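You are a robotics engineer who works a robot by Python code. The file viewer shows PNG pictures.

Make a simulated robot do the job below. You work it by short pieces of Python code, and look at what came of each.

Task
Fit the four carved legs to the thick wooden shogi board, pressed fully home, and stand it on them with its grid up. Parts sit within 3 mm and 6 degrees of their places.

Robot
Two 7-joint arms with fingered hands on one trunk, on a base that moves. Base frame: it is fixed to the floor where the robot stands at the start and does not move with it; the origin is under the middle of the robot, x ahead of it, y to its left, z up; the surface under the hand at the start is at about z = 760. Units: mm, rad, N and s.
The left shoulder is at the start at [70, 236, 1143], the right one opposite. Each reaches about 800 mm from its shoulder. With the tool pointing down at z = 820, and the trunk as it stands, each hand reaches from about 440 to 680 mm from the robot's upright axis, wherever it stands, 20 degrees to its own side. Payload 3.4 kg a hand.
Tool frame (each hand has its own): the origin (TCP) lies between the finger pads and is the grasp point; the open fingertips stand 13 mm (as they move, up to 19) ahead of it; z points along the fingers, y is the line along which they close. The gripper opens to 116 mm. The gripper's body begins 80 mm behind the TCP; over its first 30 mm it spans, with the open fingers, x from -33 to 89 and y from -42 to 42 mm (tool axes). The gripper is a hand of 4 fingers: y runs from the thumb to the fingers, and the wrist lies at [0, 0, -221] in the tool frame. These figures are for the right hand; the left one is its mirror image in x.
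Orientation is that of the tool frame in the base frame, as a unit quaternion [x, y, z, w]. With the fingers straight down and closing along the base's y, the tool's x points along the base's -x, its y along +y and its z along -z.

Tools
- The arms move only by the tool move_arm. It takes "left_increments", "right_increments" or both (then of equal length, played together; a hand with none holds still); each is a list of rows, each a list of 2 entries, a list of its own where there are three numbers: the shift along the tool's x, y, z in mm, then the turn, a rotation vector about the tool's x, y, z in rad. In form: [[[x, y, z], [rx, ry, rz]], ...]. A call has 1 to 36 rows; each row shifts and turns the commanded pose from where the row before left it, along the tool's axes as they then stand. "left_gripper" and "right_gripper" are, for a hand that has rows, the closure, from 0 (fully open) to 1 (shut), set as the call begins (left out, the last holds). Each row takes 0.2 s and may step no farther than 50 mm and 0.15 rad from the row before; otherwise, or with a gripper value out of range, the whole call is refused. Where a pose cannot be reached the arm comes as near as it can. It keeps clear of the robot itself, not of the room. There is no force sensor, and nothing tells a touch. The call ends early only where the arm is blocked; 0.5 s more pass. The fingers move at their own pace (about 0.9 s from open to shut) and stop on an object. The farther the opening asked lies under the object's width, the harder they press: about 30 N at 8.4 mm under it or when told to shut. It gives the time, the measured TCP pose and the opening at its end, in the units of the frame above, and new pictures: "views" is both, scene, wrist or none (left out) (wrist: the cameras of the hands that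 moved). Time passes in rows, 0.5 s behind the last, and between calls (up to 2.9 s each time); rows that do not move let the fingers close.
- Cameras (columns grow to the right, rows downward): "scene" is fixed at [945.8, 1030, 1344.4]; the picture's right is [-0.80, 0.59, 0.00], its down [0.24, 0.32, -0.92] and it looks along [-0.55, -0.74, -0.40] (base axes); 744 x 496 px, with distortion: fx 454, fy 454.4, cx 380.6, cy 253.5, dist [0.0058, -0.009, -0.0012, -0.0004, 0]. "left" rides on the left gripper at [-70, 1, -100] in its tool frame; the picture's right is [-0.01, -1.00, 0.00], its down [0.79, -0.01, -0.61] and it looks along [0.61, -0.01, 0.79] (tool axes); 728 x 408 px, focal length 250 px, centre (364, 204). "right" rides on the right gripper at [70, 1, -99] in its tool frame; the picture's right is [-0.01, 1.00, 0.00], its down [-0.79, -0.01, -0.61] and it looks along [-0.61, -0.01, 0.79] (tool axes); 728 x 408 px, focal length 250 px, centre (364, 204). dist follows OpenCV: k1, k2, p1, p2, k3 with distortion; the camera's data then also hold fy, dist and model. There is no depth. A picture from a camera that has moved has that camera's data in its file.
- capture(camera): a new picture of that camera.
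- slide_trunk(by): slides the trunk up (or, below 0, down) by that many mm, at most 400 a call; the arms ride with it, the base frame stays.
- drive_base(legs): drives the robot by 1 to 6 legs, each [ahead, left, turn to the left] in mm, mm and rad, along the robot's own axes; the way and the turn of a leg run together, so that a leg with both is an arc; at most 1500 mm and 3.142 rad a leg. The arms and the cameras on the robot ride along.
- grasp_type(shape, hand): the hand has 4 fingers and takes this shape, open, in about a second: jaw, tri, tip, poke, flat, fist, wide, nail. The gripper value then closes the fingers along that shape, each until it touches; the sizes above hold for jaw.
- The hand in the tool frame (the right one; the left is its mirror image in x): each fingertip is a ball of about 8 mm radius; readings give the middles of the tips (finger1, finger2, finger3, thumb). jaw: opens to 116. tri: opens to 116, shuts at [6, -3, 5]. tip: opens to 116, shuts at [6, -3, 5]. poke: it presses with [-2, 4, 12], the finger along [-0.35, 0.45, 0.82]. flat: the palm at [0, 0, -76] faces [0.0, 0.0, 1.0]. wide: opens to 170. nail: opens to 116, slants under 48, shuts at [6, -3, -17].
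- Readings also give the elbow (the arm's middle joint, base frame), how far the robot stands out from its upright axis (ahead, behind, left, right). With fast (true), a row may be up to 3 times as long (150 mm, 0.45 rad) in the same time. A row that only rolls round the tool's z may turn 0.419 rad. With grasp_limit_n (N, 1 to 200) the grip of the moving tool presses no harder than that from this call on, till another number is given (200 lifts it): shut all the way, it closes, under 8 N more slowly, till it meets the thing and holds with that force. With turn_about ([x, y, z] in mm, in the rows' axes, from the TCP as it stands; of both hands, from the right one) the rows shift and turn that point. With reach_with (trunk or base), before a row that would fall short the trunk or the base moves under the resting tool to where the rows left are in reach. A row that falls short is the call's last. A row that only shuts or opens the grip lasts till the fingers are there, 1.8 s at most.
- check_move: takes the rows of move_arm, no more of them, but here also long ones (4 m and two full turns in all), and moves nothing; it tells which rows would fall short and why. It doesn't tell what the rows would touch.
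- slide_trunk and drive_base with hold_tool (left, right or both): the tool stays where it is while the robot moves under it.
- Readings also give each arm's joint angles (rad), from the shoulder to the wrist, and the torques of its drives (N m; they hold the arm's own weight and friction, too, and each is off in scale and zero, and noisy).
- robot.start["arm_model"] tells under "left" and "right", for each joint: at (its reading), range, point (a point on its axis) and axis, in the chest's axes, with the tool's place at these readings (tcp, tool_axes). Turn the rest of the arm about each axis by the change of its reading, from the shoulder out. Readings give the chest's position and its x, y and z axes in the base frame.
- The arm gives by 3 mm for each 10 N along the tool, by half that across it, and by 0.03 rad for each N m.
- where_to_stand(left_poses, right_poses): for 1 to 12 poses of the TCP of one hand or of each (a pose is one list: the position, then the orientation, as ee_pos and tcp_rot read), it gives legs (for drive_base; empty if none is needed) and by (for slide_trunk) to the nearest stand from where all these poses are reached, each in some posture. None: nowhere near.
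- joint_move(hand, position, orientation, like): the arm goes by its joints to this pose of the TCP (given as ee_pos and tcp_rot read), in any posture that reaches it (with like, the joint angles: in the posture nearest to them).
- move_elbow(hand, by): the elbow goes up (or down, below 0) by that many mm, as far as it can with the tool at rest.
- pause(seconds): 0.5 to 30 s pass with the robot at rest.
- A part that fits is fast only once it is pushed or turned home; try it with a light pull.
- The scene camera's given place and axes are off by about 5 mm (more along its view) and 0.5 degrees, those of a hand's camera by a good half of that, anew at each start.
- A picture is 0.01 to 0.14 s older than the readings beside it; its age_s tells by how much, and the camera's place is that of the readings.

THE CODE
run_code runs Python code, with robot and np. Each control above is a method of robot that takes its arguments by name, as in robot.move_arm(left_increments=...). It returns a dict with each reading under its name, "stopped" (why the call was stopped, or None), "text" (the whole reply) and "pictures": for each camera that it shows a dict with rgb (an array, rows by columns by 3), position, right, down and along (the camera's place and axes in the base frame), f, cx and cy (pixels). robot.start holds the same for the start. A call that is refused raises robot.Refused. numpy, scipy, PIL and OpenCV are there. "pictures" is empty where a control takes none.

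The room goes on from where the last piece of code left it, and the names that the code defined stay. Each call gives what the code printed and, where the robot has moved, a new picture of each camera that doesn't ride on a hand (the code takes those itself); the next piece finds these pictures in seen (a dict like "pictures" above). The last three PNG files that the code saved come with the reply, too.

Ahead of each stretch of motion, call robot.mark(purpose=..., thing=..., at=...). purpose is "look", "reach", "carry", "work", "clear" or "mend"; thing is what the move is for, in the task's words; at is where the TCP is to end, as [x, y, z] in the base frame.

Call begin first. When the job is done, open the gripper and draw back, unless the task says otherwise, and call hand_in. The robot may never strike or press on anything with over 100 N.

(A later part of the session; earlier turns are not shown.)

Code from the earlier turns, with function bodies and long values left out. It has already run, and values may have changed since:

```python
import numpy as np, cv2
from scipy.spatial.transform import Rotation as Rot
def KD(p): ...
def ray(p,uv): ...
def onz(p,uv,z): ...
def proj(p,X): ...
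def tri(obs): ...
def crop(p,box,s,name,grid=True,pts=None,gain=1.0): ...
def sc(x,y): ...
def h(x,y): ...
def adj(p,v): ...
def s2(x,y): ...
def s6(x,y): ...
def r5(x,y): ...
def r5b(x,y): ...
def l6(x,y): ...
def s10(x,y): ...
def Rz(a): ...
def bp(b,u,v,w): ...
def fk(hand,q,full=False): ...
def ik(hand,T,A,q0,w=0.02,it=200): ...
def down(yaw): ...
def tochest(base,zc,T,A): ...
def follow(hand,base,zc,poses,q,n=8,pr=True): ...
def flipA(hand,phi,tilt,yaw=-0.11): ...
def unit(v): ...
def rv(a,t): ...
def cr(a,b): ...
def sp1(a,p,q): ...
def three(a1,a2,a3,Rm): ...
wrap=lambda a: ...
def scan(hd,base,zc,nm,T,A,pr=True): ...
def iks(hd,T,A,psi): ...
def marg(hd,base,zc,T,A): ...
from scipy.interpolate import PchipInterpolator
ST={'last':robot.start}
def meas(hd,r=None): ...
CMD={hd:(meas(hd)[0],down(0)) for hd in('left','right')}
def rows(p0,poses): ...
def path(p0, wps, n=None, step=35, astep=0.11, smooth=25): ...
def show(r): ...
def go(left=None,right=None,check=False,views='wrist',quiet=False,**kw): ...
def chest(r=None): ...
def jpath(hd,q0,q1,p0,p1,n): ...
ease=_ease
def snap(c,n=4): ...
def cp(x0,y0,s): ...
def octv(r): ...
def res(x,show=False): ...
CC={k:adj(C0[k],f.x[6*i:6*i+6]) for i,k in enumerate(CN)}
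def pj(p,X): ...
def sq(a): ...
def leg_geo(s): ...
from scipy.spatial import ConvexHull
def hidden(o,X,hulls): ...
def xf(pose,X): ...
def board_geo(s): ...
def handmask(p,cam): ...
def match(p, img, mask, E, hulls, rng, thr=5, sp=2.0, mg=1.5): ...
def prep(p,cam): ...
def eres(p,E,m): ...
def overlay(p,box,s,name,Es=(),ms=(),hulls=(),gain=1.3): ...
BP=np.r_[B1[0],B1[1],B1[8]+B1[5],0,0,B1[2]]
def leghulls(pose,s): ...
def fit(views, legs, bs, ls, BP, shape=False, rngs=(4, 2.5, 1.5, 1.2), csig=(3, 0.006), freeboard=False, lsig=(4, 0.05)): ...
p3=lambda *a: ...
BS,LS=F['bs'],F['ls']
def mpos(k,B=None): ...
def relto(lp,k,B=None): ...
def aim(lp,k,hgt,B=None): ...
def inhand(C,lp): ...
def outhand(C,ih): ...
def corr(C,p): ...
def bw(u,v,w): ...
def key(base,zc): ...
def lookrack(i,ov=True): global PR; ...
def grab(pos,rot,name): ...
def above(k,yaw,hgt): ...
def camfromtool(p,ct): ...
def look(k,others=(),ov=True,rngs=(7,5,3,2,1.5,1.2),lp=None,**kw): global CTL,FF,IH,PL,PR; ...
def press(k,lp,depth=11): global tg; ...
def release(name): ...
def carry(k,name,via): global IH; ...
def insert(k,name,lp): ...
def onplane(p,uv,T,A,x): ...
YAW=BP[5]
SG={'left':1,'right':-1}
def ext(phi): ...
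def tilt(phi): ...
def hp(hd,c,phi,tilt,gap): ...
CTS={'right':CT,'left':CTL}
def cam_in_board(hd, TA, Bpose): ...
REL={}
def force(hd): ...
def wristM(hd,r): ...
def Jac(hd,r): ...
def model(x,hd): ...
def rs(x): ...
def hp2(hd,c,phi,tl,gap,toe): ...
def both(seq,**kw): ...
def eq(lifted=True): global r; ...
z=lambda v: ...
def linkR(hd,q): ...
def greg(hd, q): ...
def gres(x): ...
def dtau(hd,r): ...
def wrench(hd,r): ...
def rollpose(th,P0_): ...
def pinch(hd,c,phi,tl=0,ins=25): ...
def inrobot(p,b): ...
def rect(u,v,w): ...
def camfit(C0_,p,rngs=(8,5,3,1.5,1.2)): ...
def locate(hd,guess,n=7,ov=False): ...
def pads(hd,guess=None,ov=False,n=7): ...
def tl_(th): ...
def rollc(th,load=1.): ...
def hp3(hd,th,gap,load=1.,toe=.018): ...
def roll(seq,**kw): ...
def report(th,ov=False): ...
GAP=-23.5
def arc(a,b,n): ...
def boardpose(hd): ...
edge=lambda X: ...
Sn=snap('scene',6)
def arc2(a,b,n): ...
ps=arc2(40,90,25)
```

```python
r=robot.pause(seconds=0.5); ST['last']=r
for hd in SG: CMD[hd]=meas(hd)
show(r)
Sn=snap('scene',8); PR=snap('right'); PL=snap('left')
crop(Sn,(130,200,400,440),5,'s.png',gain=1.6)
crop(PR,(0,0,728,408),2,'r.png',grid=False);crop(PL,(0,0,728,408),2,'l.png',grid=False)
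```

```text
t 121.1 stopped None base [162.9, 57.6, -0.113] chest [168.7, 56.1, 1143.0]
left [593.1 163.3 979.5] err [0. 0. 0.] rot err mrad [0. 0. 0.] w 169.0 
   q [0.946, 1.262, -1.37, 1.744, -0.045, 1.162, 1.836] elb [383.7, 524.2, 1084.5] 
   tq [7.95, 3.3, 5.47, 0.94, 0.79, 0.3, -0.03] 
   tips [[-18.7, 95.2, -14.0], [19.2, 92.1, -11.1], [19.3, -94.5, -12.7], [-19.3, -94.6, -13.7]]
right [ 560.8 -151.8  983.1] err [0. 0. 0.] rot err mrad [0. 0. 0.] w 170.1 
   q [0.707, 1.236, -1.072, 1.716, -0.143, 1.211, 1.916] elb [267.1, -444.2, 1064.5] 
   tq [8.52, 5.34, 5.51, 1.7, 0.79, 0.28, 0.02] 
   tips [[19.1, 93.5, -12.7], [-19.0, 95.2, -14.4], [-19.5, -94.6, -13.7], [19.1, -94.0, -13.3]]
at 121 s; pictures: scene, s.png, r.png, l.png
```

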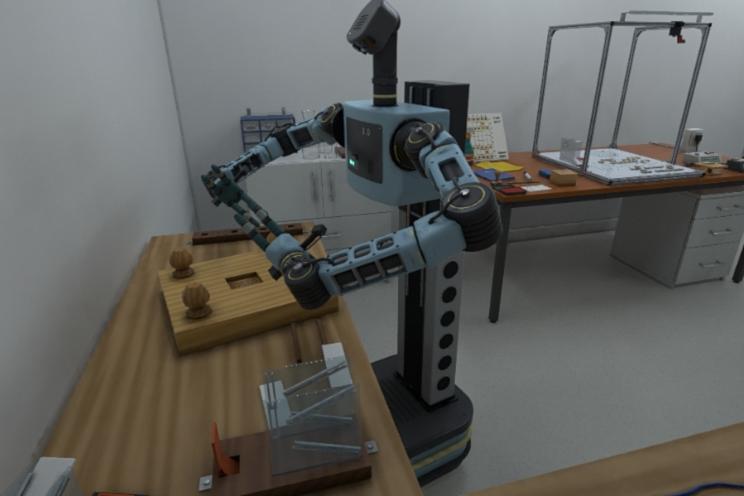

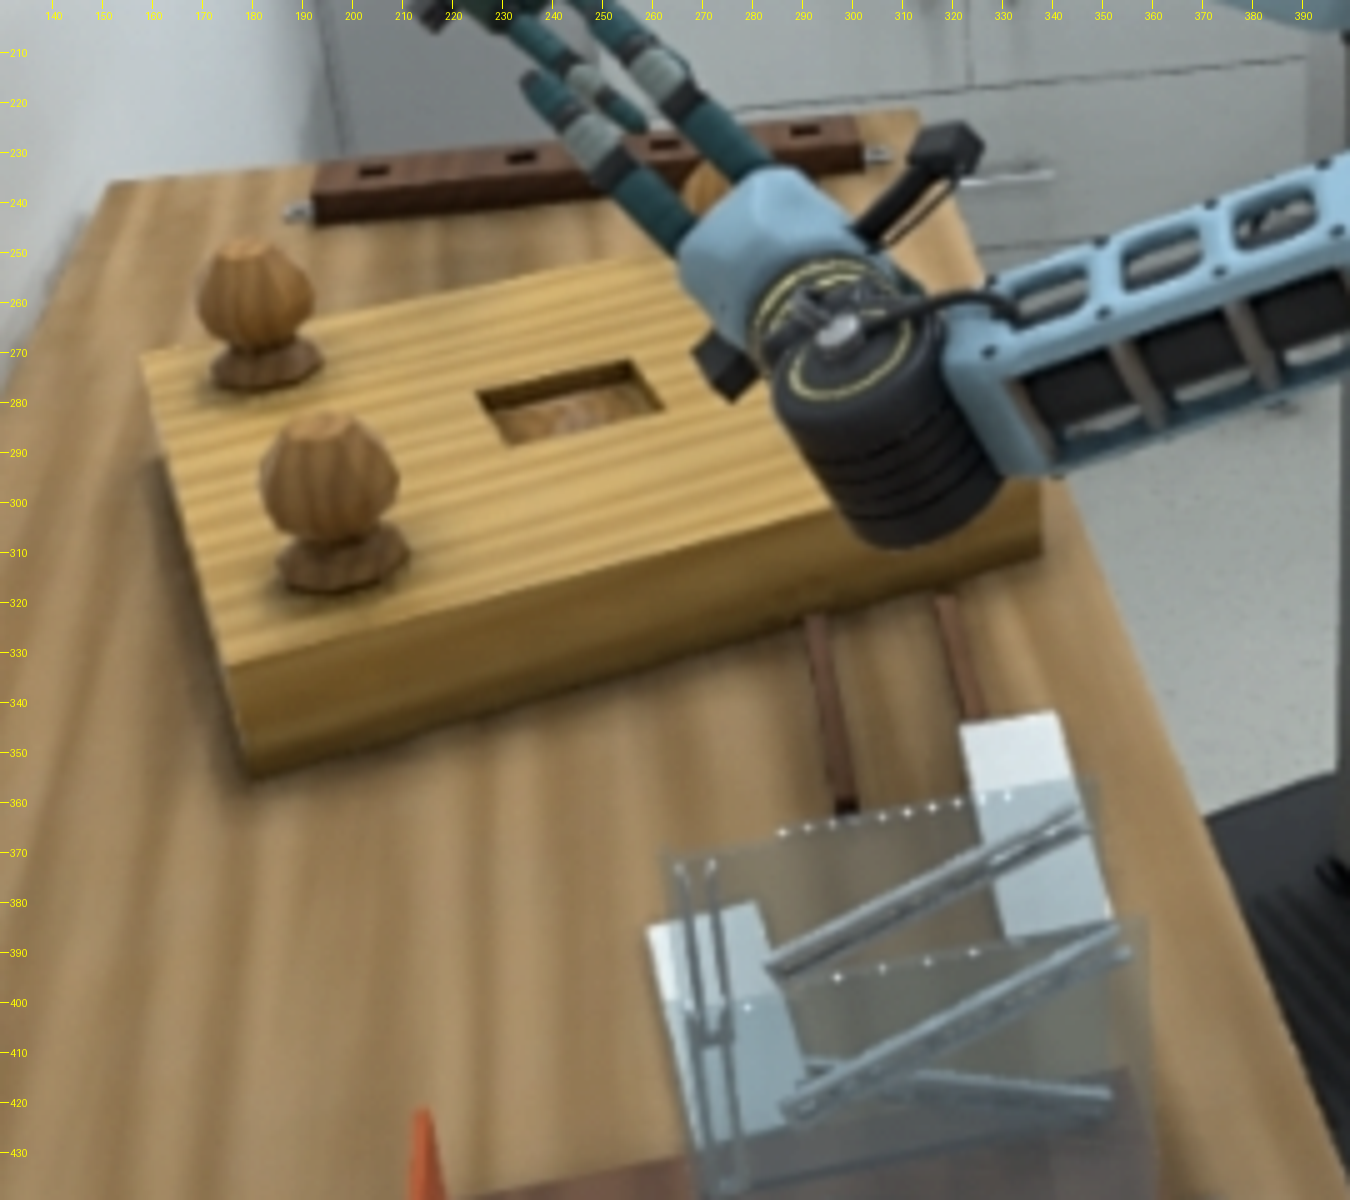

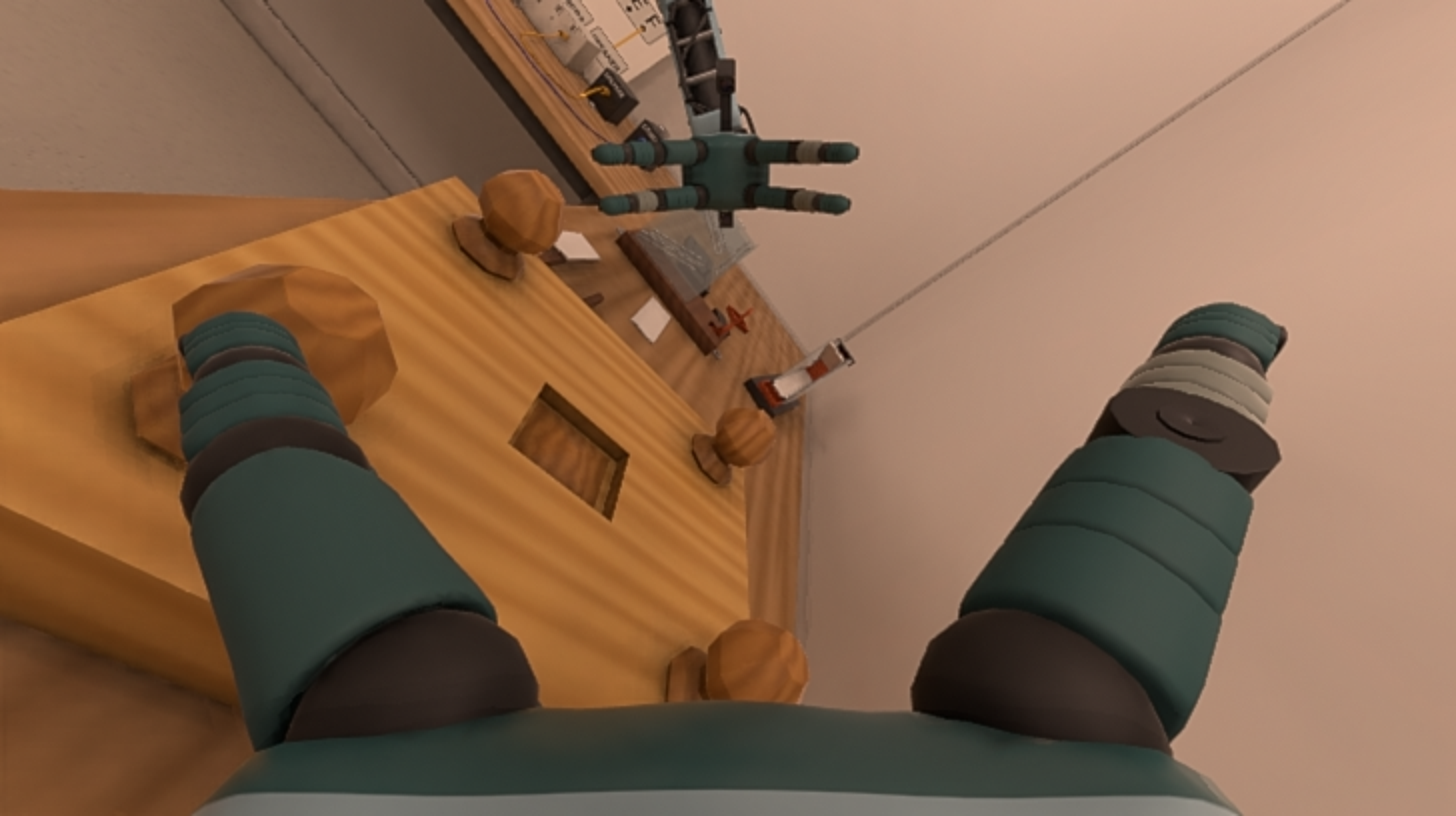

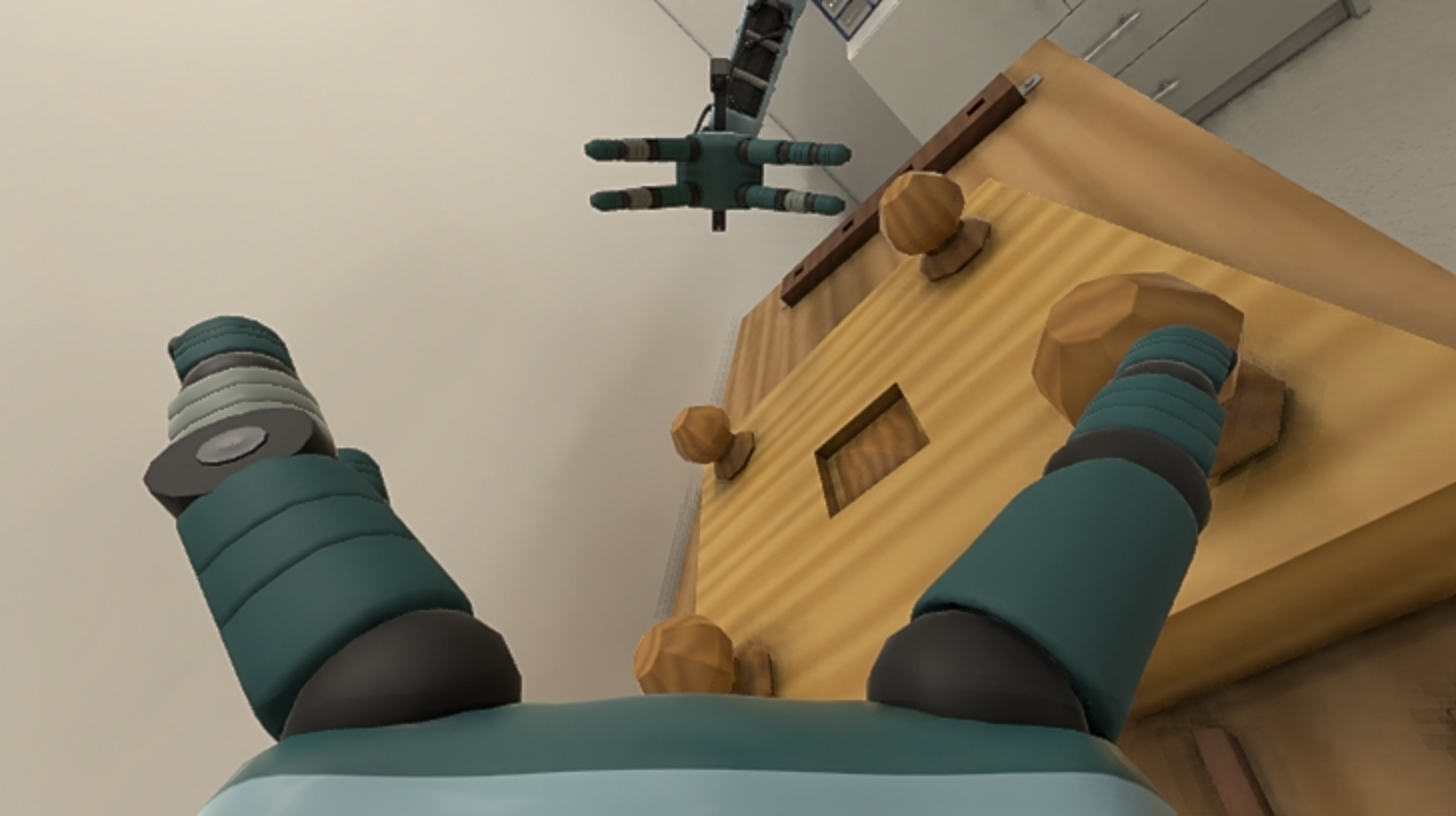

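```python
def world2ref(TA,Rb,t):
    M=Rz(YAW)@Rb.T; return BP[:3]+M@(TA[0]-t),M@TA[1]
q=[onz(CC['S'],cp(130,200,5)(*uv),z) for uv,z in[((142,355),816.6),((232,667),816.6),((252,780),759.8),((1043,553),759.8)]]; print(q)
t0=(q[0]+q[1])/2+Rz(YAW)@[-182.5,0,0]; print(t0)
for hd in SG:
    T,A,s_=locate(hd,world2ref(meas(hd),Rz(YAW),t0),n=12,ov=True); Rb,t=boardpose(hd); p3(hd,s_,t,Rot.from_matrix(Rb).as_euler('ZYX'))
TY=-0.369; TO=np.array([201.5,-418.5,0.])
def tw(d,t,z): return TO+Rz(TY)@np.array([d,t,0.])+[0,0,z]
def side(hd,Rb,t,u,v,w,tilt_):
    # TCP at board point (u, +-v, w), jaw across the thickness, wrist raised toward the leg side by tilt_
    s=SG[hd]; A=Rot.from_rotvec([s*tilt_,0,0]).as_matrix()@flipA(hd,-1.5*np.pi,0,0.)
    return t+Rb@np.array([u,s*v,w]),Rb@A
def Ry(a): return Rot.from_rotvec([0,a,0]).as_matrix()
def onedge(th,d0=285.,tc=490.):
    Rb=Rz(TY)@Ry(th); return Rb,tw(d0,tc,759.8)-Rb@np.array([182.5,0,-56.9])
for dist in(270,295):
  base=(*tw(-dist,490,0)[:2],TY); print(base)
  for hd in SG:
    scan(hd,base,1143,hd[0]+' slide0',*side(hd,Rz(YAW),t0,-120,155,39,.17))
  hd='right'
  scan(hd,base,1143,'slide1',*side(hd,*onedge(0),-120,155,39,.17))
  scan(hd,base,1143,'out',*side(hd,*onedge(0),-150,200,-28.5,0))
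  for d in(0,30,60,90): scan(hd,base,1143,'roll%d'%d,*side(hd,*onedge(np.radians(d)),-150,154,-28.5,0))
  scan(hd,base,1143,'mid',*side(hd,*onedge(np.pi/2),0,142,-28.5,-.14))
  for v in(142,205): scan(hd,base,1143,'end',*side(hd,Rz(TY)@Ry(np.pi),tw(240,490,830.2),0,v,-28.5,-.14))
```

```text
[array([ 783.8, -183.3,  816.6]), array([820.6, 148.9, 816.6]), array([822.2, 146.7, 759.8]), array([460.1, 187. , 759.8])]
[620.8   2.7 816.6]
left 448.332 [622.116   1.227 815.515] [-0.113  0.002 -0.002]
right 391.022 [623.42    1.789 819.307] [-0.109  0.001  0.002]
(np.float64(126.40873914404507), np.float64(135.9017519300087), -0.369)
l slide0 psi -5..120 n=26 best 35 marg 0.55 [-0.4   0.37  0.27  1.96 -1.32  1.42 -1.48] [245.9 457.5 899.4]
r slide0 psi 10..135 n=26 best 105 marg 0.69 [ 1.16  0.86 -1.78  1.26 -0.15  1.31 -2.12] [ 205.5 -348.9 1059.6]
slide1   psi 20..145 n=23 best 50 marg 0.43 [-0.63  0.49  0.26  2.09 -1.19  1.52 -1.62] [ -53.2 -191.7  935.2]
out      psi 40..150 n=23 best 105 marg 0.61 [-0.54  1.07 -0.34  1.67 -0.48  1.33 -2.36] [ -24.5 -310.1 1010.8]
roll0    psi 25..145 n=25 best 100 marg 0.65 [-0.47  1.05 -0.46  1.76 -0.5   1.19 -2.35] [ -18.4 -307.9 1001.9]
roll30   psi 10..170 n=32 best 35 marg 0.34 [-0.46  0.37  0.35  2.17 -1.07  1.63 -0.82] [ -14.5 -177.1  906. ]
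roll60   psi -5..155 n=33 best 40 marg 0.61 [ 0.18  0.7   0.04  1.9  -0.88  1.39 -0.05] [ 102.9 -297.3  944.9]
roll90   psi -20..135 n=32 best 90 marg 0.63 [ 1.45  0.78 -1.53  0.97 -0.03  1.38 -0.09] [ 242.3 -344.2 1119.5]
mid      psi -30..140 n=35 best 90 marg 0.78 [ 1.11  0.73 -1.44  0.95 -0.05  1.23 -0.36] [ 234.5 -330.5 1048.9]
end      psi -15..140 n=32 best 105 marg 0.77 [ 1.14  0.8  -1.74  1.07  0.    1.24  1.02] [ 217.8 -340.7 1052.3]
end      psi 0..140 n=29 best 110 marg 0.58 [ 1.15  0.82 -1.78  0.9   0.02  1.43  1.  ] [ 212.7 -343.9 1054.3]
(np.float64(103.09152677369268), np.float64(144.91882502918475), -0.369)
l slide0 psi -5..120 n=26 best 40 marg 0.63 [-0.33  0.49  0.18  1.89 -1.24  1.32 -1.49] [253.3 482.8 906.6]
r slide0 psi 10..140 n=27 best 110 marg 0.63 [ 1.24  0.76 -1.89  1.1  -0.05  1.38 -2.15] [ 209.9 -328.  1064.1]
slide1   psi 15..120 n=22 best 50 marg 0.49 [-0.53  0.55  0.19  2.03 -1.16  1.48 -1.6 ] [ -58.1 -203.4  931.5]
out      psi 35..150 n=24 best 100 marg 0.67 [-0.41  1.06 -0.4   1.62 -0.48  1.34 -2.31] [ -33.5 -303.1 1001. ]
roll0    psi 20..145 n=26 best 90 marg 0.74 [-0.41  0.97 -0.4   1.71 -0.58  1.23 -2.24] [ -35.7 -288.1  983.1]
roll30   psi 10..170 n=32 best 35 marg 0.41 [-0.37  0.42  0.3   2.1  -1.06  1.59 -0.81] [ -19.3 -187.5  903.9]
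roll60   psi -5..155 n=33 best 55 marg 0.72 [ 0.33  0.91 -0.22  1.8  -0.67  1.26 -0.22] [  82.4 -326.8  990.8]
roll90   psi -25..140 n=34 best 90 marg 0.52 [ 1.46  0.63 -1.54  0.71 -0.02  1.49 -0.09] [ 253.3 -311.6 1119.3]
mid      psi -30..140 n=35 best 80 marg 0.65 [ 1.08  0.57 -1.26  0.69 -0.22  1.35 -0.3 ] [ 241.5 -294.9 1037.1]
end      psi -20..140 n=33 best 105 marg 0.69 [ 1.15  0.69 -1.74  0.88  0.01  1.32  1.04] [ 219.6 -315.1 1046.1]
end      psi -10..145 n=32 best 110 marg 0.47 [ 1.14  0.68 -1.78  0.66  0.04  1.53  1.02] [ 220.4 -313.5 1043.6]
at 121 s; pictures: l.png, r.png
```

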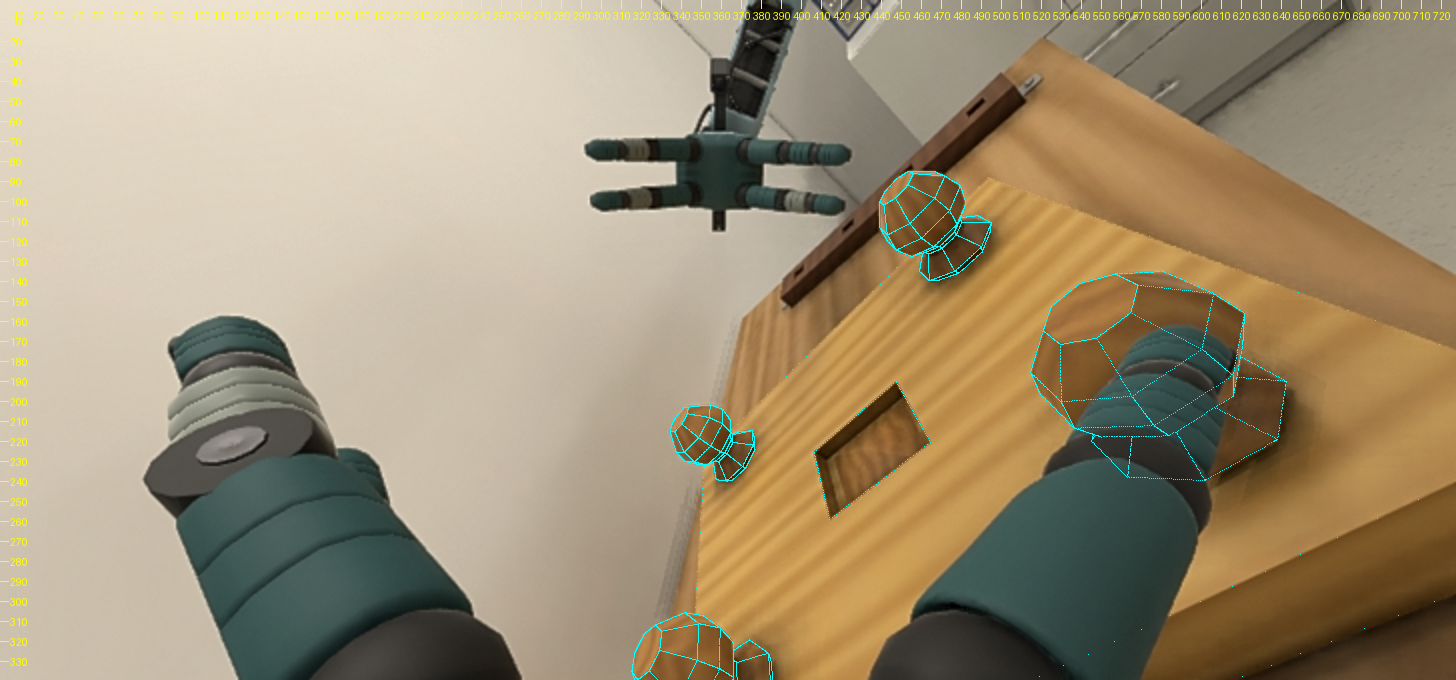

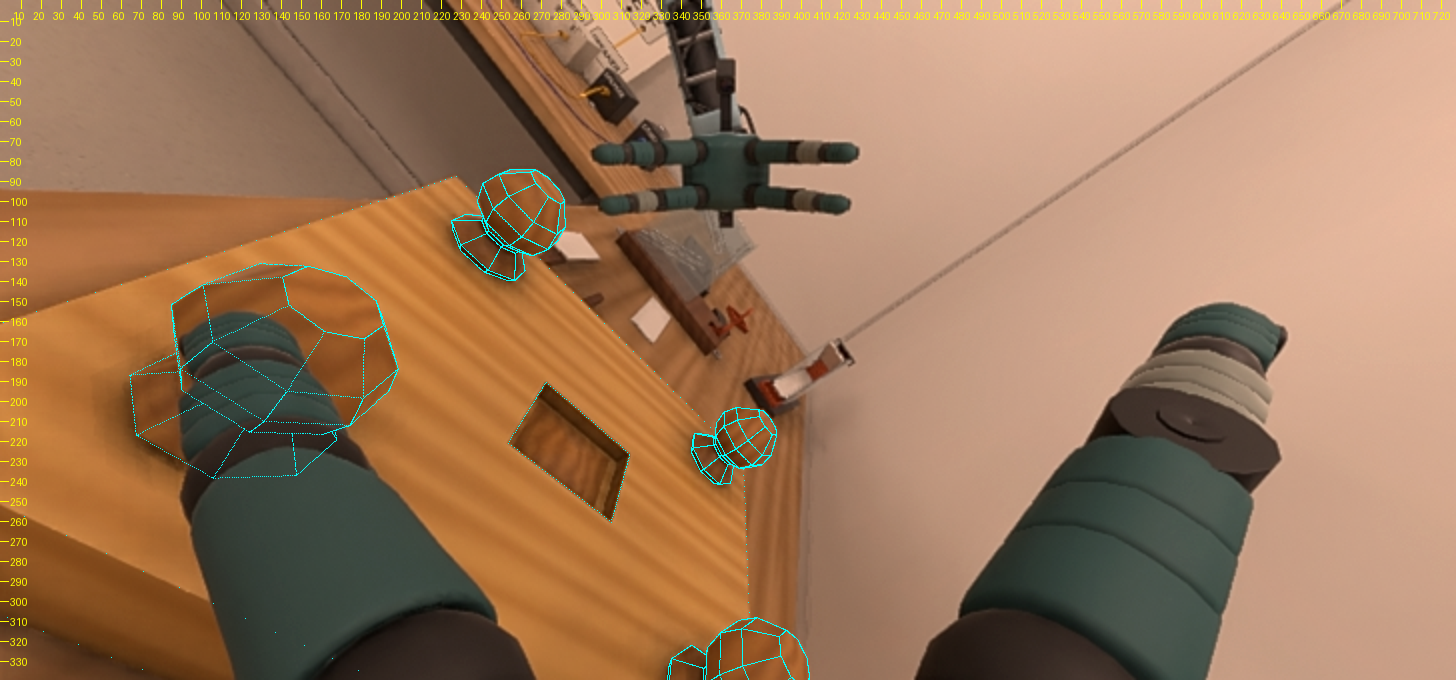

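```python
B2R,B2t=Rz(-.111),np.array([622.5,1.5,816.6])
robot.mark(purpose='mend',thing='shogi board',at=[float(v) for v in side('right',B2R,B2t,-120,168,39,.17)[0]])
for hd in SG: r=robot.grasp_type(shape='jaw',hand=hd)
ST['last']=r
for hd in SG:
    T,A=meas(hd); print(hd,r[hd+'_width'],(np.array(r[hd+'_fingertips'])@A.T+T)[:,2].min())
b0=np.array(r['robot x, y, heading']); tgt=tw(-280,490,0); dth=TY-b0[2]
d=Rz(-b0[2]-dth/2)@(tgt-[b0[0],b0[1],0])/np.sinc(dth/2/np.pi); print(d,dth)
r=robot.drive_base(legs=[[float(d[0]),float(d[1]),float(dth)]]); ST['last']=r
for hd in SG: CMD[hd]=meas(hd)
show(r); print(tgt)
for hd in SG:
    T,A,s_=locate(hd,world2ref(meas(hd),B2R,B2t),n=10,ov=True); Rb,t=boardpose(hd); p3(hd,s_,t,Rot.from_matrix(Rb).as_euler('ZYX'))
```

```text
left 115.5 915.0669368491049
right 116.1 918.8539929904556
[-64.3  68.8   0. ] -0.256
t 124.8 stopped None base [119.8, 137.0, -0.368] chest [123.8, 136.8, 1143.1]
left [560.5 132.1 978.3] err [0. 0. 0.] rot err mrad [0. 0. 0.] w 115.5 
   q [0.948, 1.262, -1.37, 1.744, -0.045, 1.162, 1.838] elb [445.3, 534.0, 1082.6] 
   tq [8.04, 3.41, 5.45, 1.27, 0.77, 0.29, 0.04] 
   tips [[-18.3, 65.8, 3.7], [19.0, 66.6, 5.2], [19.9, -67.3, 4.3], [-18.8, -66.0, 4.4]]
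right [ 447.6 -164.4  983.4] err [0. 0. 0.] rot err mrad [0. 0. 0.] w 116.1 
   q [0.709, 1.236, -1.072, 1.714, -0.143, 1.213, 1.918] elb [88.9, -371.9, 1065.0] 
   tq [8.42, 5.6, 5.56, 2.1, 0.84, 0.26, -0.03] 
   tips [[19.6, 65.8, 5.2], [-19.5, 66.0, 4.6], [-18.7, -65.8, 4.9], [19.2, -66.0, 4.5]]
[117.1 139.5   0. ]
left 371.107 [622.587   1.763 813.618] [-0.113  0.004  0.001]
right 358.416 [622.72    1.329 818.959] [-0.111  0.002  0.001]
at 125 s; pictures: scene, l.png, r.png
```

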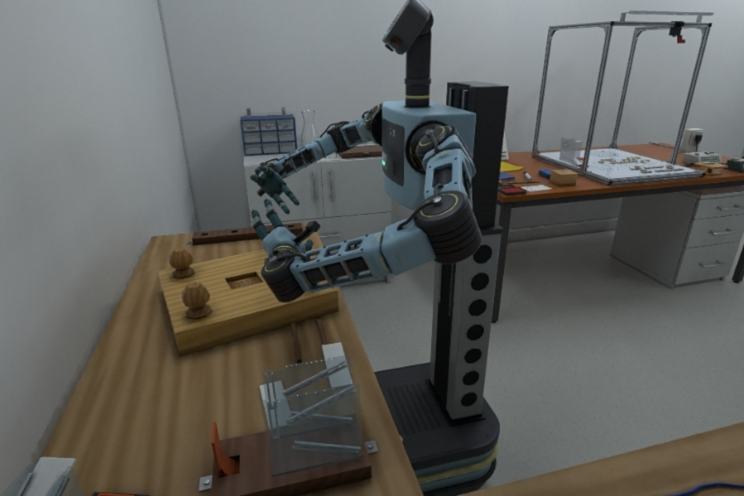

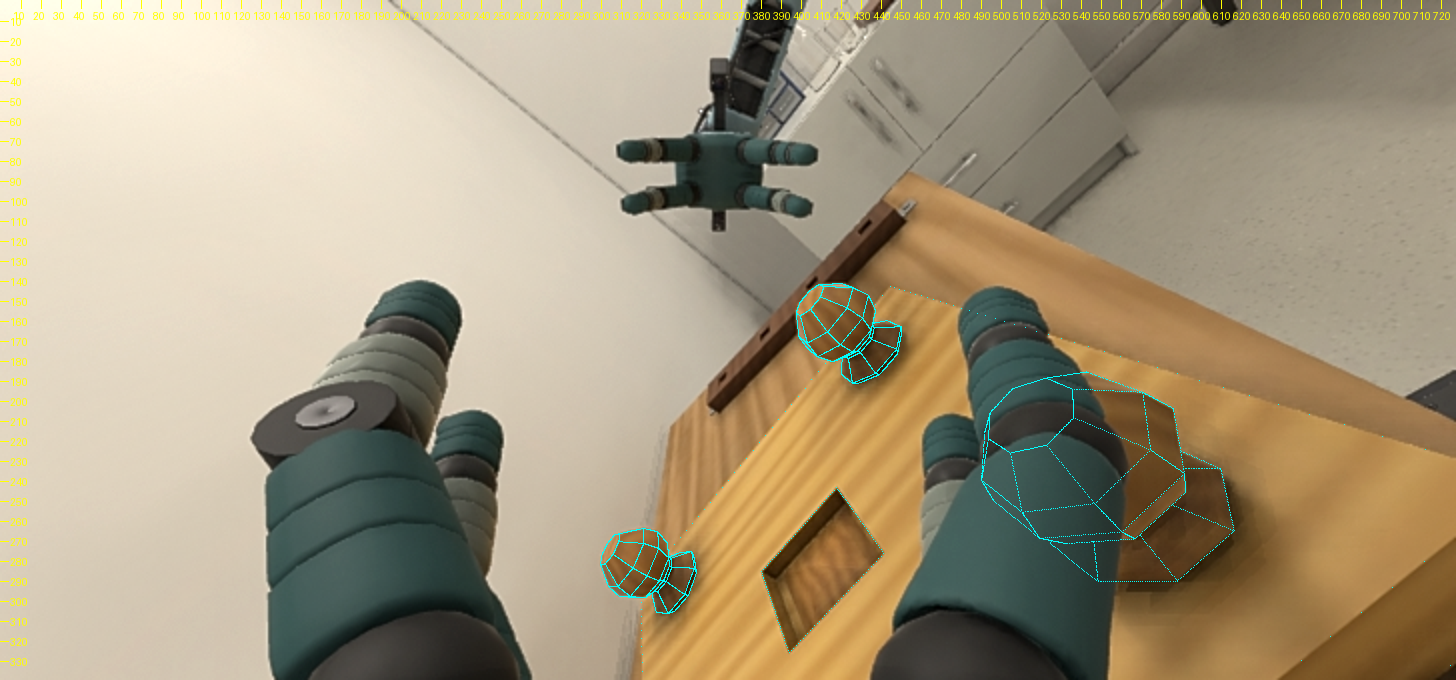

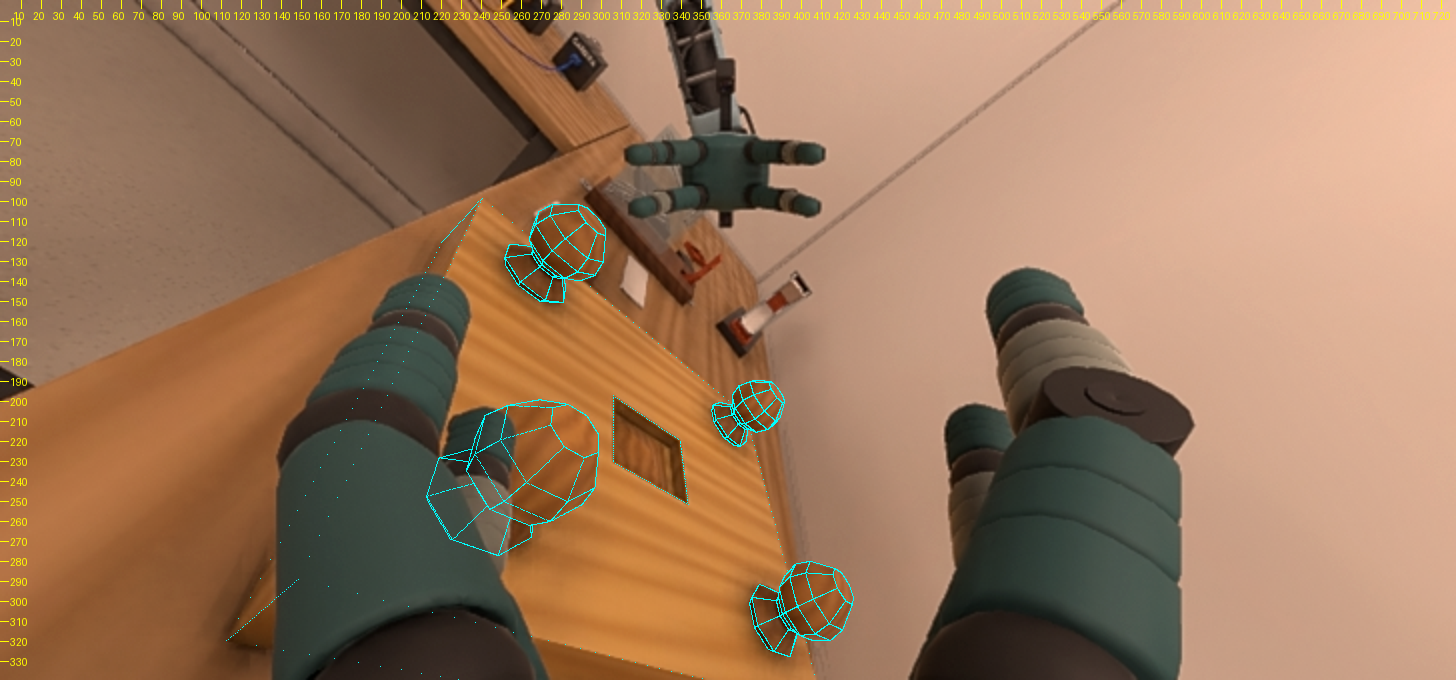

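```python
def worldcam(hd,p,Rb,t):
    Tr,Ar=REL[hd]; M=Rb@Rz(-YAW); q=dict(p); q['tool']=(t+M@(Tr-BP[:3]),M@Ar); return camfromtool(q,CTS[hd])
for hd in SG:
    p=prep(snap(hd,3),hd); C=worldcam(hd,p,B2R,B2t); E=np.array([[tw(0,t,759.8),tw(0,t+50,759.8)] for t in range(0,1200,50)])
    Hs=[ConvexHull(np.array([[a*185,b*170,w] for a in(1,-1) for b in(1,-1) for w in(72,-56.9)])@B2R.T+B2t).equations]
    m=match(C,p['img'],np.zeros_like(p['mask']),E,Hs,5,thr=14)
    X=np.array([Rz(-TY)@(onz(C,uv,759.8)-TO) for uv in m['q']]); 
    print(hd,[(t,round(float(np.median(X[(X[:,1]>t)&(X[:,1]<t+100),0])),1)) for t in range(0,1200,100) if ((X[:,1]>t)&(X[:,1]<t+100)).sum()>3])
def handballs(hd,T,A,op=66):
    s=-SG[hd]; B=[]
    pip=53.7 if op>60 else 53.7-(66-op)*.0; dip=61.5-(66-op)*.6
    for x in(19,-19):
        for y in(1,-1):
            ch=[(27,-83,13),(pip,-45,12),(dip,-18,9.5),(op,5,8.5)]
            for a,b in zip(ch[:-1],ch[1:]):
                for k in(.33,.66,1): B.append((x,y*(a[0]+(b[0]-a[0])*k),a[1]+(b[1]-a[1])*k,a[2]+(b[2]-a[2])*k))
    B+=[(0,y,z,33) for y in(-10,10) for z in(-108,-130)]+[(0,0,z,30) for z in(-160,-190)]+[(0,0,-221,45),(78*s,0,-112,21),(50*s,0,-120,8),(-42*s,0,-122,16)]
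    B=np.array(B); return B[:,:3]@A.T+T,B[:,3]
def boxd(X,c,hs): d=np.abs(X-c)-hs; return np.linalg.norm(np.maximum(d,0),axis=1)+np.minimum(d.max(1),0)
def segd(X,a,b): a=np.array(a,float);b=np.array(b,float); k=np.clip((X-a)@(b-a)/((b-a)@(b-a)),0,1); return np.linalg.norm(X-a-k[:,None]*(b-a),axis=1)
def clear(hd,T,A,Rb,t,op=66):
    X,rad=handballs(hd,T,A,op); Xb=(X-t)@Rb; Xt=(X-TO)@Rz(TY)
    rr=np.hypot(np.abs(Xb[:,0])-126.5,np.abs(Xb[:,1])-110.4); zz=np.linspace(0,70.4,30); pr_=np.interp(zz,LS[:8],LS[8:16])*1.03
    dl=np.min(np.hypot(np.maximum(rr[:,None]-pr_,0),Xb[:,2][:,None]-zz),1)
    return np.array([(boxd(Xb,[0,0,-28.45],[182.5,167.1,28.45])-rad).min(),(dl-rad).min(),(boxd(Xt,[280,700,735],[280,700,25])-rad).min(),
      (np.minimum(segd(X,[581,186,764],[632,319,764]),segd(X,[523,207,764],[575,340,764]))-7-rad).min(),(boxd(Xt,[280,1100,840],[200,62,80])-rad).min(),(boxd(Xt,[280,93,771],[195,29,11])-rad).min()])
def slidepose(hd,Rb,t,gap,dz=0): return side(hd,Rb,t,-110,168.9+gap,40+dz+ZB[hd],.17)
ZB={'left':-1.5,'right':2.}
def rollpath(hd,p1,mid,n):
    T0,A0=CMD[hd]; T1,A1=p1; z0,z1=A0[:,2],A1[:,2]; ax=np.cross(z0,z1); w=unit(ax)*np.arccos(z0@z1)
    psi=Rot.from_matrix((Rot.from_rotvec(w).as_matrix()@A0).T@A1).as_rotvec()[2]
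    if psi*(-SG[hd])>0: psi-=2*np.pi*(-SG[hd])
    sp=PchipInterpolator([0,.45,.8,1],[T0,mid[0],mid[1],T1]); out=[]
    for s in ease(n,.12): out.append((sp(s),Rot.from_rotvec(w*min(1,s*1.3)).as_matrix()@A0@Rz(psi*s)))
    return out,psi
ps={}
for hd in SG:
    ps[hd],psi=rollpath(hd,slidepose(hd,B2R,B2t,12),[slidepose(hd,B2R,B2t,15,95)[0],slidepose(hd,B2R,B2t,22,35)[0]],31)
    print(hd,psi,np.linalg.norm(np.array(rows(CMD[hd],ps[hd])),axis=2).max(0)*[1,100],'board, legs, table, sticks, marble run, rack',np.min([clear(hd,*p,B2R,B2t) for p in ps[hd]],0))
c=go(ps['left'],ps['right'],check=True)
```

```text
left [(100, 1.4), (200, 0.5), (300, -0.0)]
right [(300, -0.2), (400, -0.5), (500, -1.7), (600, -2.3), (700, -2.8)]
left 3.801363664462421 [ 7.8 13.6] board, legs, table, sticks, marble run, rack [ 11.5  22.4  20.7  11.4  89.3 524.4]
right -3.8253396915790674 [ 7.  13.7] board, legs, table, sticks, marble run, rack [ 11.5  45.   24.2 352.7 668.5  69.3]
every row is in reach
left fingertips at the last pose, as now bent (base frame): [[554.0, 198.0, 791.0], [517.0, 201.0, 790.0], [514.0, 179.0, 921.0], [552.0, 175.0, 921.0]]
right fingertips at the last pose, as now bent (base frame): [[512.0, -175.0, 792.0], [474.0, -170.0, 792.0], [477.0, -148.0, 922.0], [514.0, -152.0, 922.0]]
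at 125 s; pictures: scene
```

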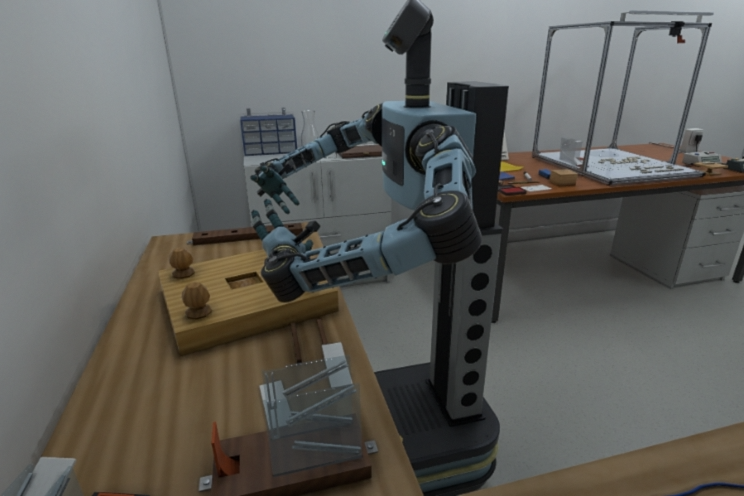

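```python
robot.mark(purpose='reach',thing='shogi board',at=[float(v) for v in slidepose('right',B2R,B2t,0)[0]])
r=go(ps['left'],ps['right'],views='none')
def rel(hd,Rb,t,ov=True,n=8):
    T,A,s_=locate(hd,world2ref(meas(hd),Rb,t),n=n,ov=ov); R_,t_=boardpose(hd)
    tips=(np.array(ST['last'][hd+'_fingertips'])@A.T+T-BP[:3])@Rz(YAW)
    print(hd,'score %d'%s_,'tcp on board',(T-BP[:3])@Rz(YAW),'tips',tips.ravel()); p3('    board',np.round(t_,1),'table frame',np.round(Rz(-TY)@(t_-TO),1),Rot.from_matrix(Rb.T@R_).as_rotvec())
    return R_,t_
for hd in SG: rel(hd,B2R,B2t)
```

```text
t 132.3 stopped None base [119.7, 137.1, -0.368] chest [123.0, 137.6, 1142.4]
left [534.8 193.6 857.3] err [1.6 0.1 2.2] rot err mrad [-6.9 -0.5  4.4] w 115.5 
   q [0.539, 1.475, -1.335, 1.883, 0.063, 0.862, -2.386] elb [399.0, 570.1, 1098.9] 
   tq [5.4, 6.06, 4.56, 1.15, 0.36, 0.63, -0.01] 
   tips [[-18.3, 65.8, 3.7], [19.0, 66.6, 5.2], [19.9, -67.3, 4.3], [-18.8, -66.0, 4.4]]
right [ 493.8 -166.   857.8] err [ 0.7  0.1 -0.8] rot err mrad [-1.6 -1.1 -2.5] w 116.1 
   q [0.572, 0.628, -0.597, 1.112, -0.953, 1.649, -1.74] elb [183.5, -297.0, 962.1] 
   tq [11.05, 3.46, 3.89, 3.68, 0.83, 0.08, -0.01] 
   tips [[19.6, 65.8, 5.2], [-19.5, 66.0, 4.6], [-18.7, -65.8, 4.9], [19.2, -66.0, 4.5]]
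left score 256 tcp on board [-107.9  180.6   36.8] tips [ -89.6  187.8  -28.7 -126.9  186.3  -29.8 -127.7  165.3  102.4  -89.1  165.6  101.2]
    board [622.2   2.2 820.8] table frame [240.6 544.1 820.8] [-0.001 -0.001  0.001]
right score 234 tcp on board [-110.7 -180.9   41.1] tips [ -90.9 -187.2  -24.6 -130.  -187.8  -24.8 -129.5 -164.6  105.   -91.6 -165.   105.3]
    board [624.1   1.4 817.2] table frame [242.7 544.1 817.2] [ 0.003  0.001 -0.002]
at 132 s; pictures: scene, l.png, r.png
```

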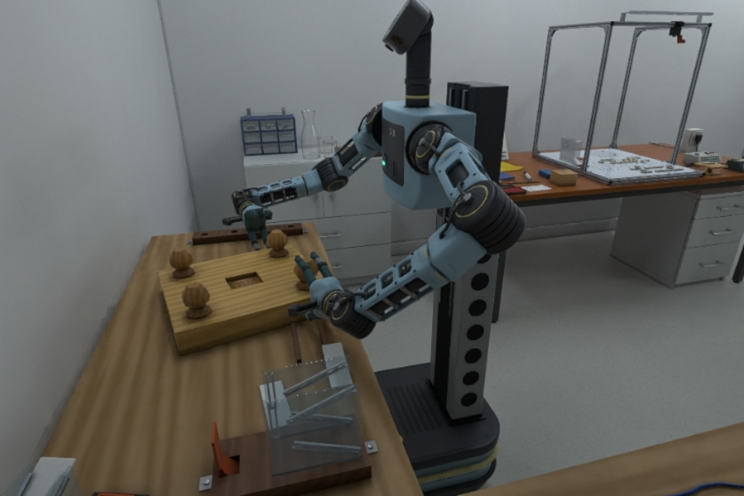

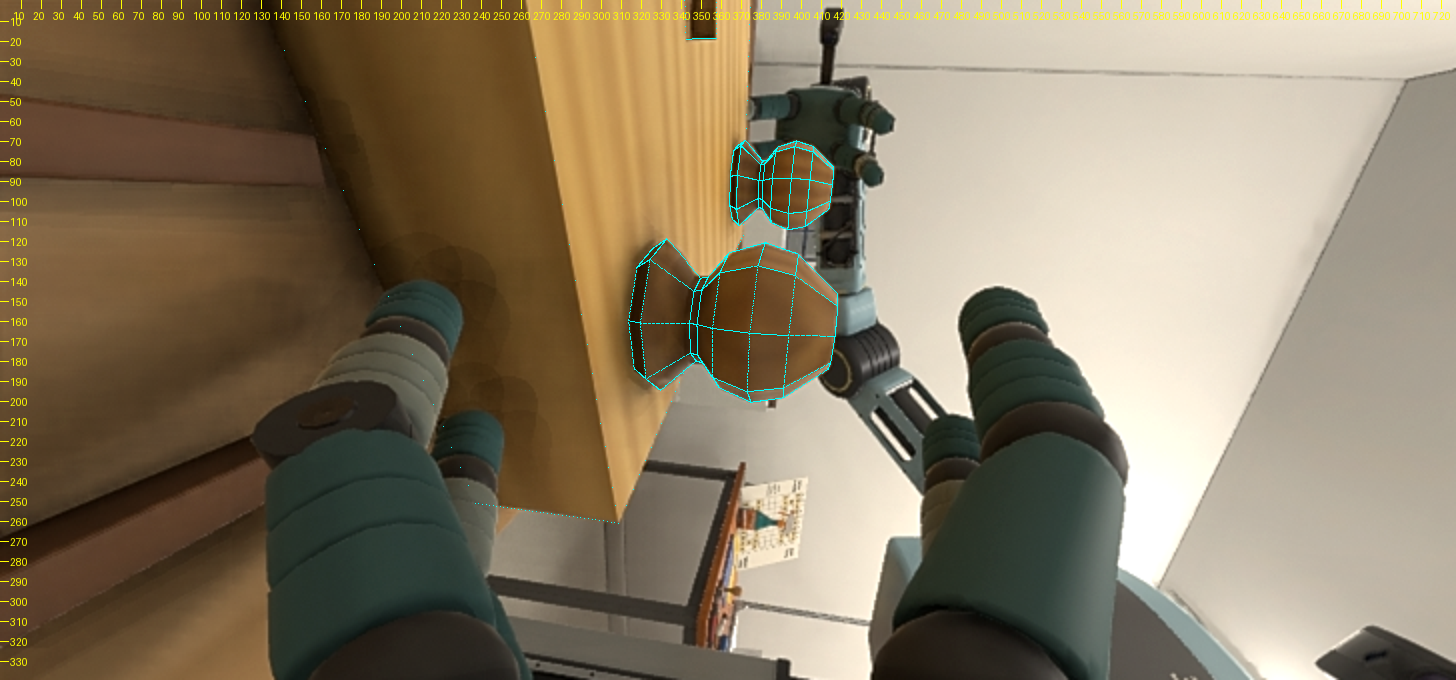

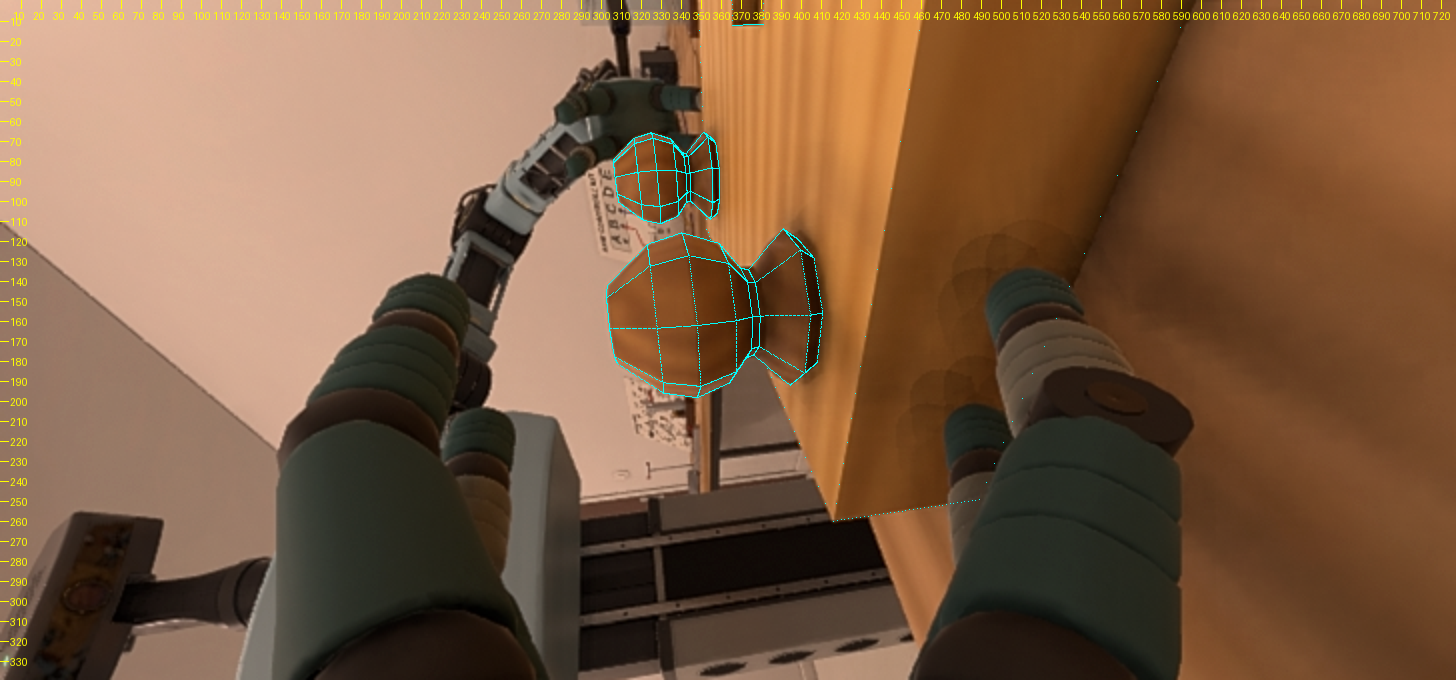

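```python
ZB={'left':.5,'right':1.5}; GB={'left':-1.,'right':0.}
def slide(seq,**kw):
    ps={hd:[slidepose(hd,Rb,t,g+GB[hd],dz) for Rb,t,g,dz in seq] for hd in SG}
    return go(ps['left'],ps['right'],views='none',quiet=True,**kw)
def forces():
    r=ST['last']; M=Rz(YAW-TY)
    for hd in SG: w=wrench(hd,r); print(hd,'F (table axes)',M@w[:3],'M',M@w[3:],'gives',Rz(-TY)@(meas(hd)[0]-CMD[hd][0]),'w',r[hd+'_width'],'q',np.round(r[hd+'_joint angles'],2).tolist())
r=slide([(B2R,B2t,g,0) for g in(6,1,-4,-9,-14,-18,-20)]); forces()
for hd in SG: rel(hd,B2R,B2t,ov=False,n=4)
R3,t3=onedge(0,281.); seq=[]
for s in ease(22,.25):
    seq.append((Rz(-.111+(TY+.111)*s),B2t+(t3-B2t)*s+np.array([0,-4,0])*np.sin(np.pi*s**.6),-20,min(1,s*12)*1.5))
for hd in SG: print(hd,np.min([clear(hd,*slidepose(hd,Rb,t,0),Rb,t) for Rb,t,g,dz in seq],0))
c=slide(seq,check=True)
```

```text
left F (table axes) [  5.7 -19.7  -7.6] M [-1.4 -0.5  0.3] gives [-0.6 10.8  1.9] w 115.9 q [0.66, 1.46, -1.42, 1.95, 0.0, 0.74, -2.31]
right F (table axes) [-6.  24.2 -8.3] M [ 1.6  0.4 -0.1] gives [  3.1 -10.6   2.8] w 115.3 q [0.55, 0.64, -0.61, 1.22, -1.0, 1.57, -1.68]
left score 277 tcp on board [-107.5  158.5   39.5] tips [ -87.7  171.   -28.  -125.9  171.   -29.7 -127.8  139.3  104.   -89.1  139.6  103. ]
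    board [622.4   1.8 819.1] table frame [241.  543.8 819.1] [0.001 0.002 0.002]
right score 255 tcp on board [-110.4 -159.3   42.8] tips [ -91.5 -172.1  -25.7 -128.9 -171.8  -25.4 -129.3 -139.3  105.6  -91.4 -139.9  106.1]
    board [623.4   0.5 817.9] table frame [242.4 543.  817.9] [ 0.002  0.005 -0.003]
left [ -0.5  36.5  22.7  16.9 110.8 536.2]
right [ -0.5  37.2  23.7 341.7 658.2  68.5]
every row is in reach
left fingertips at the last pose, as now bent (base frame): [[443.0, 181.0, 791.0], [408.0, 195.0, 790.0], [398.0, 172.0, 924.0], [434.0, 159.0, 924.0]]
right fingertips at the last pose, as now bent (base frame): [[329.0, -112.0, 789.0], [294.0, -98.0, 789.0], [302.0, -75.0, 923.0], [338.0, -88.0, 923.0]]
at 134 s; pictures: scene
```

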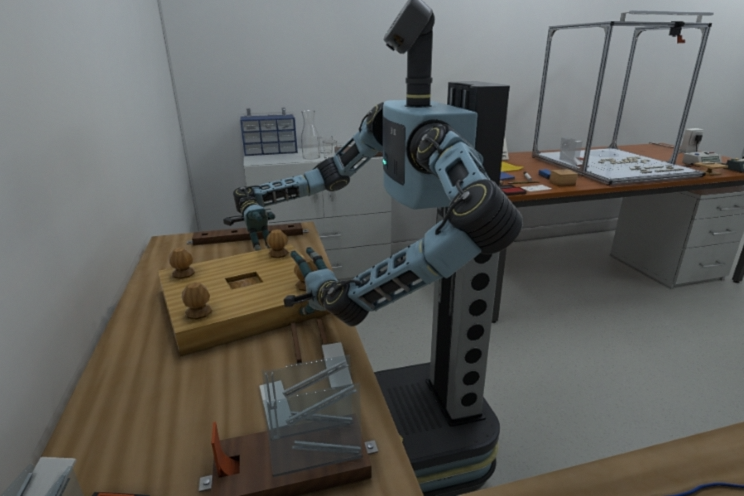

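```python
robot.mark(purpose='work',thing='shogi board',at=[float(v) for v in slidepose('right',R3,t3,0)[0]])
seq=[(B2R,B2t,-23,3),(B2R,B2t,-25.5,5.5)]+[(a,b,-25.5,5.5) for a,b,_,_ in seq]
r=slide(seq); forces()
Bs=[rel(hd,*onedge(0),n=12) for hd in SG]
```

```text
left F (table axes) [ -2.  -31.7  11.3] M [-3.5 -0.3  1.2] gives [ 4.6 19.  -5.5] w 115.9 q [0.59, 1.6, -1.45, 2.15, -0.22, 0.81, -2.31]
right F (table axes) [ 5.1 44.  -2.7] M [4.6 1.  2.3] gives [  7.6 -11.9  -5.3] w 115.8 q [-0.74, 1.25, 0.04, 2.13, -0.65, 0.94, -1.95]
left score 281 tcp on board [-108.2  156.7   38.1] tips [ -88.8  170.5  -27.5 -127.1  170.7  -27.8 -128.8  134.8  101.6  -90.1  134.9  100.7]
    board [478.    7.4 818.4] table frame [104.3 496.9 818.4] [0.003 0.002 0.02 ]
right score 248 tcp on board [-113.2 -159.    40.7] tips [ -93.6 -171.7  -23.2 -130.9 -170.6  -24.9 -132.7 -136.7  102.5  -94.9 -137.7  103.6]
    board [479.1   6.1 817.4] table frame [105.8 496.1 817.4] [0.001 0.003 0.021]
at 140 s; pictures: scene, l.png, r.png
```

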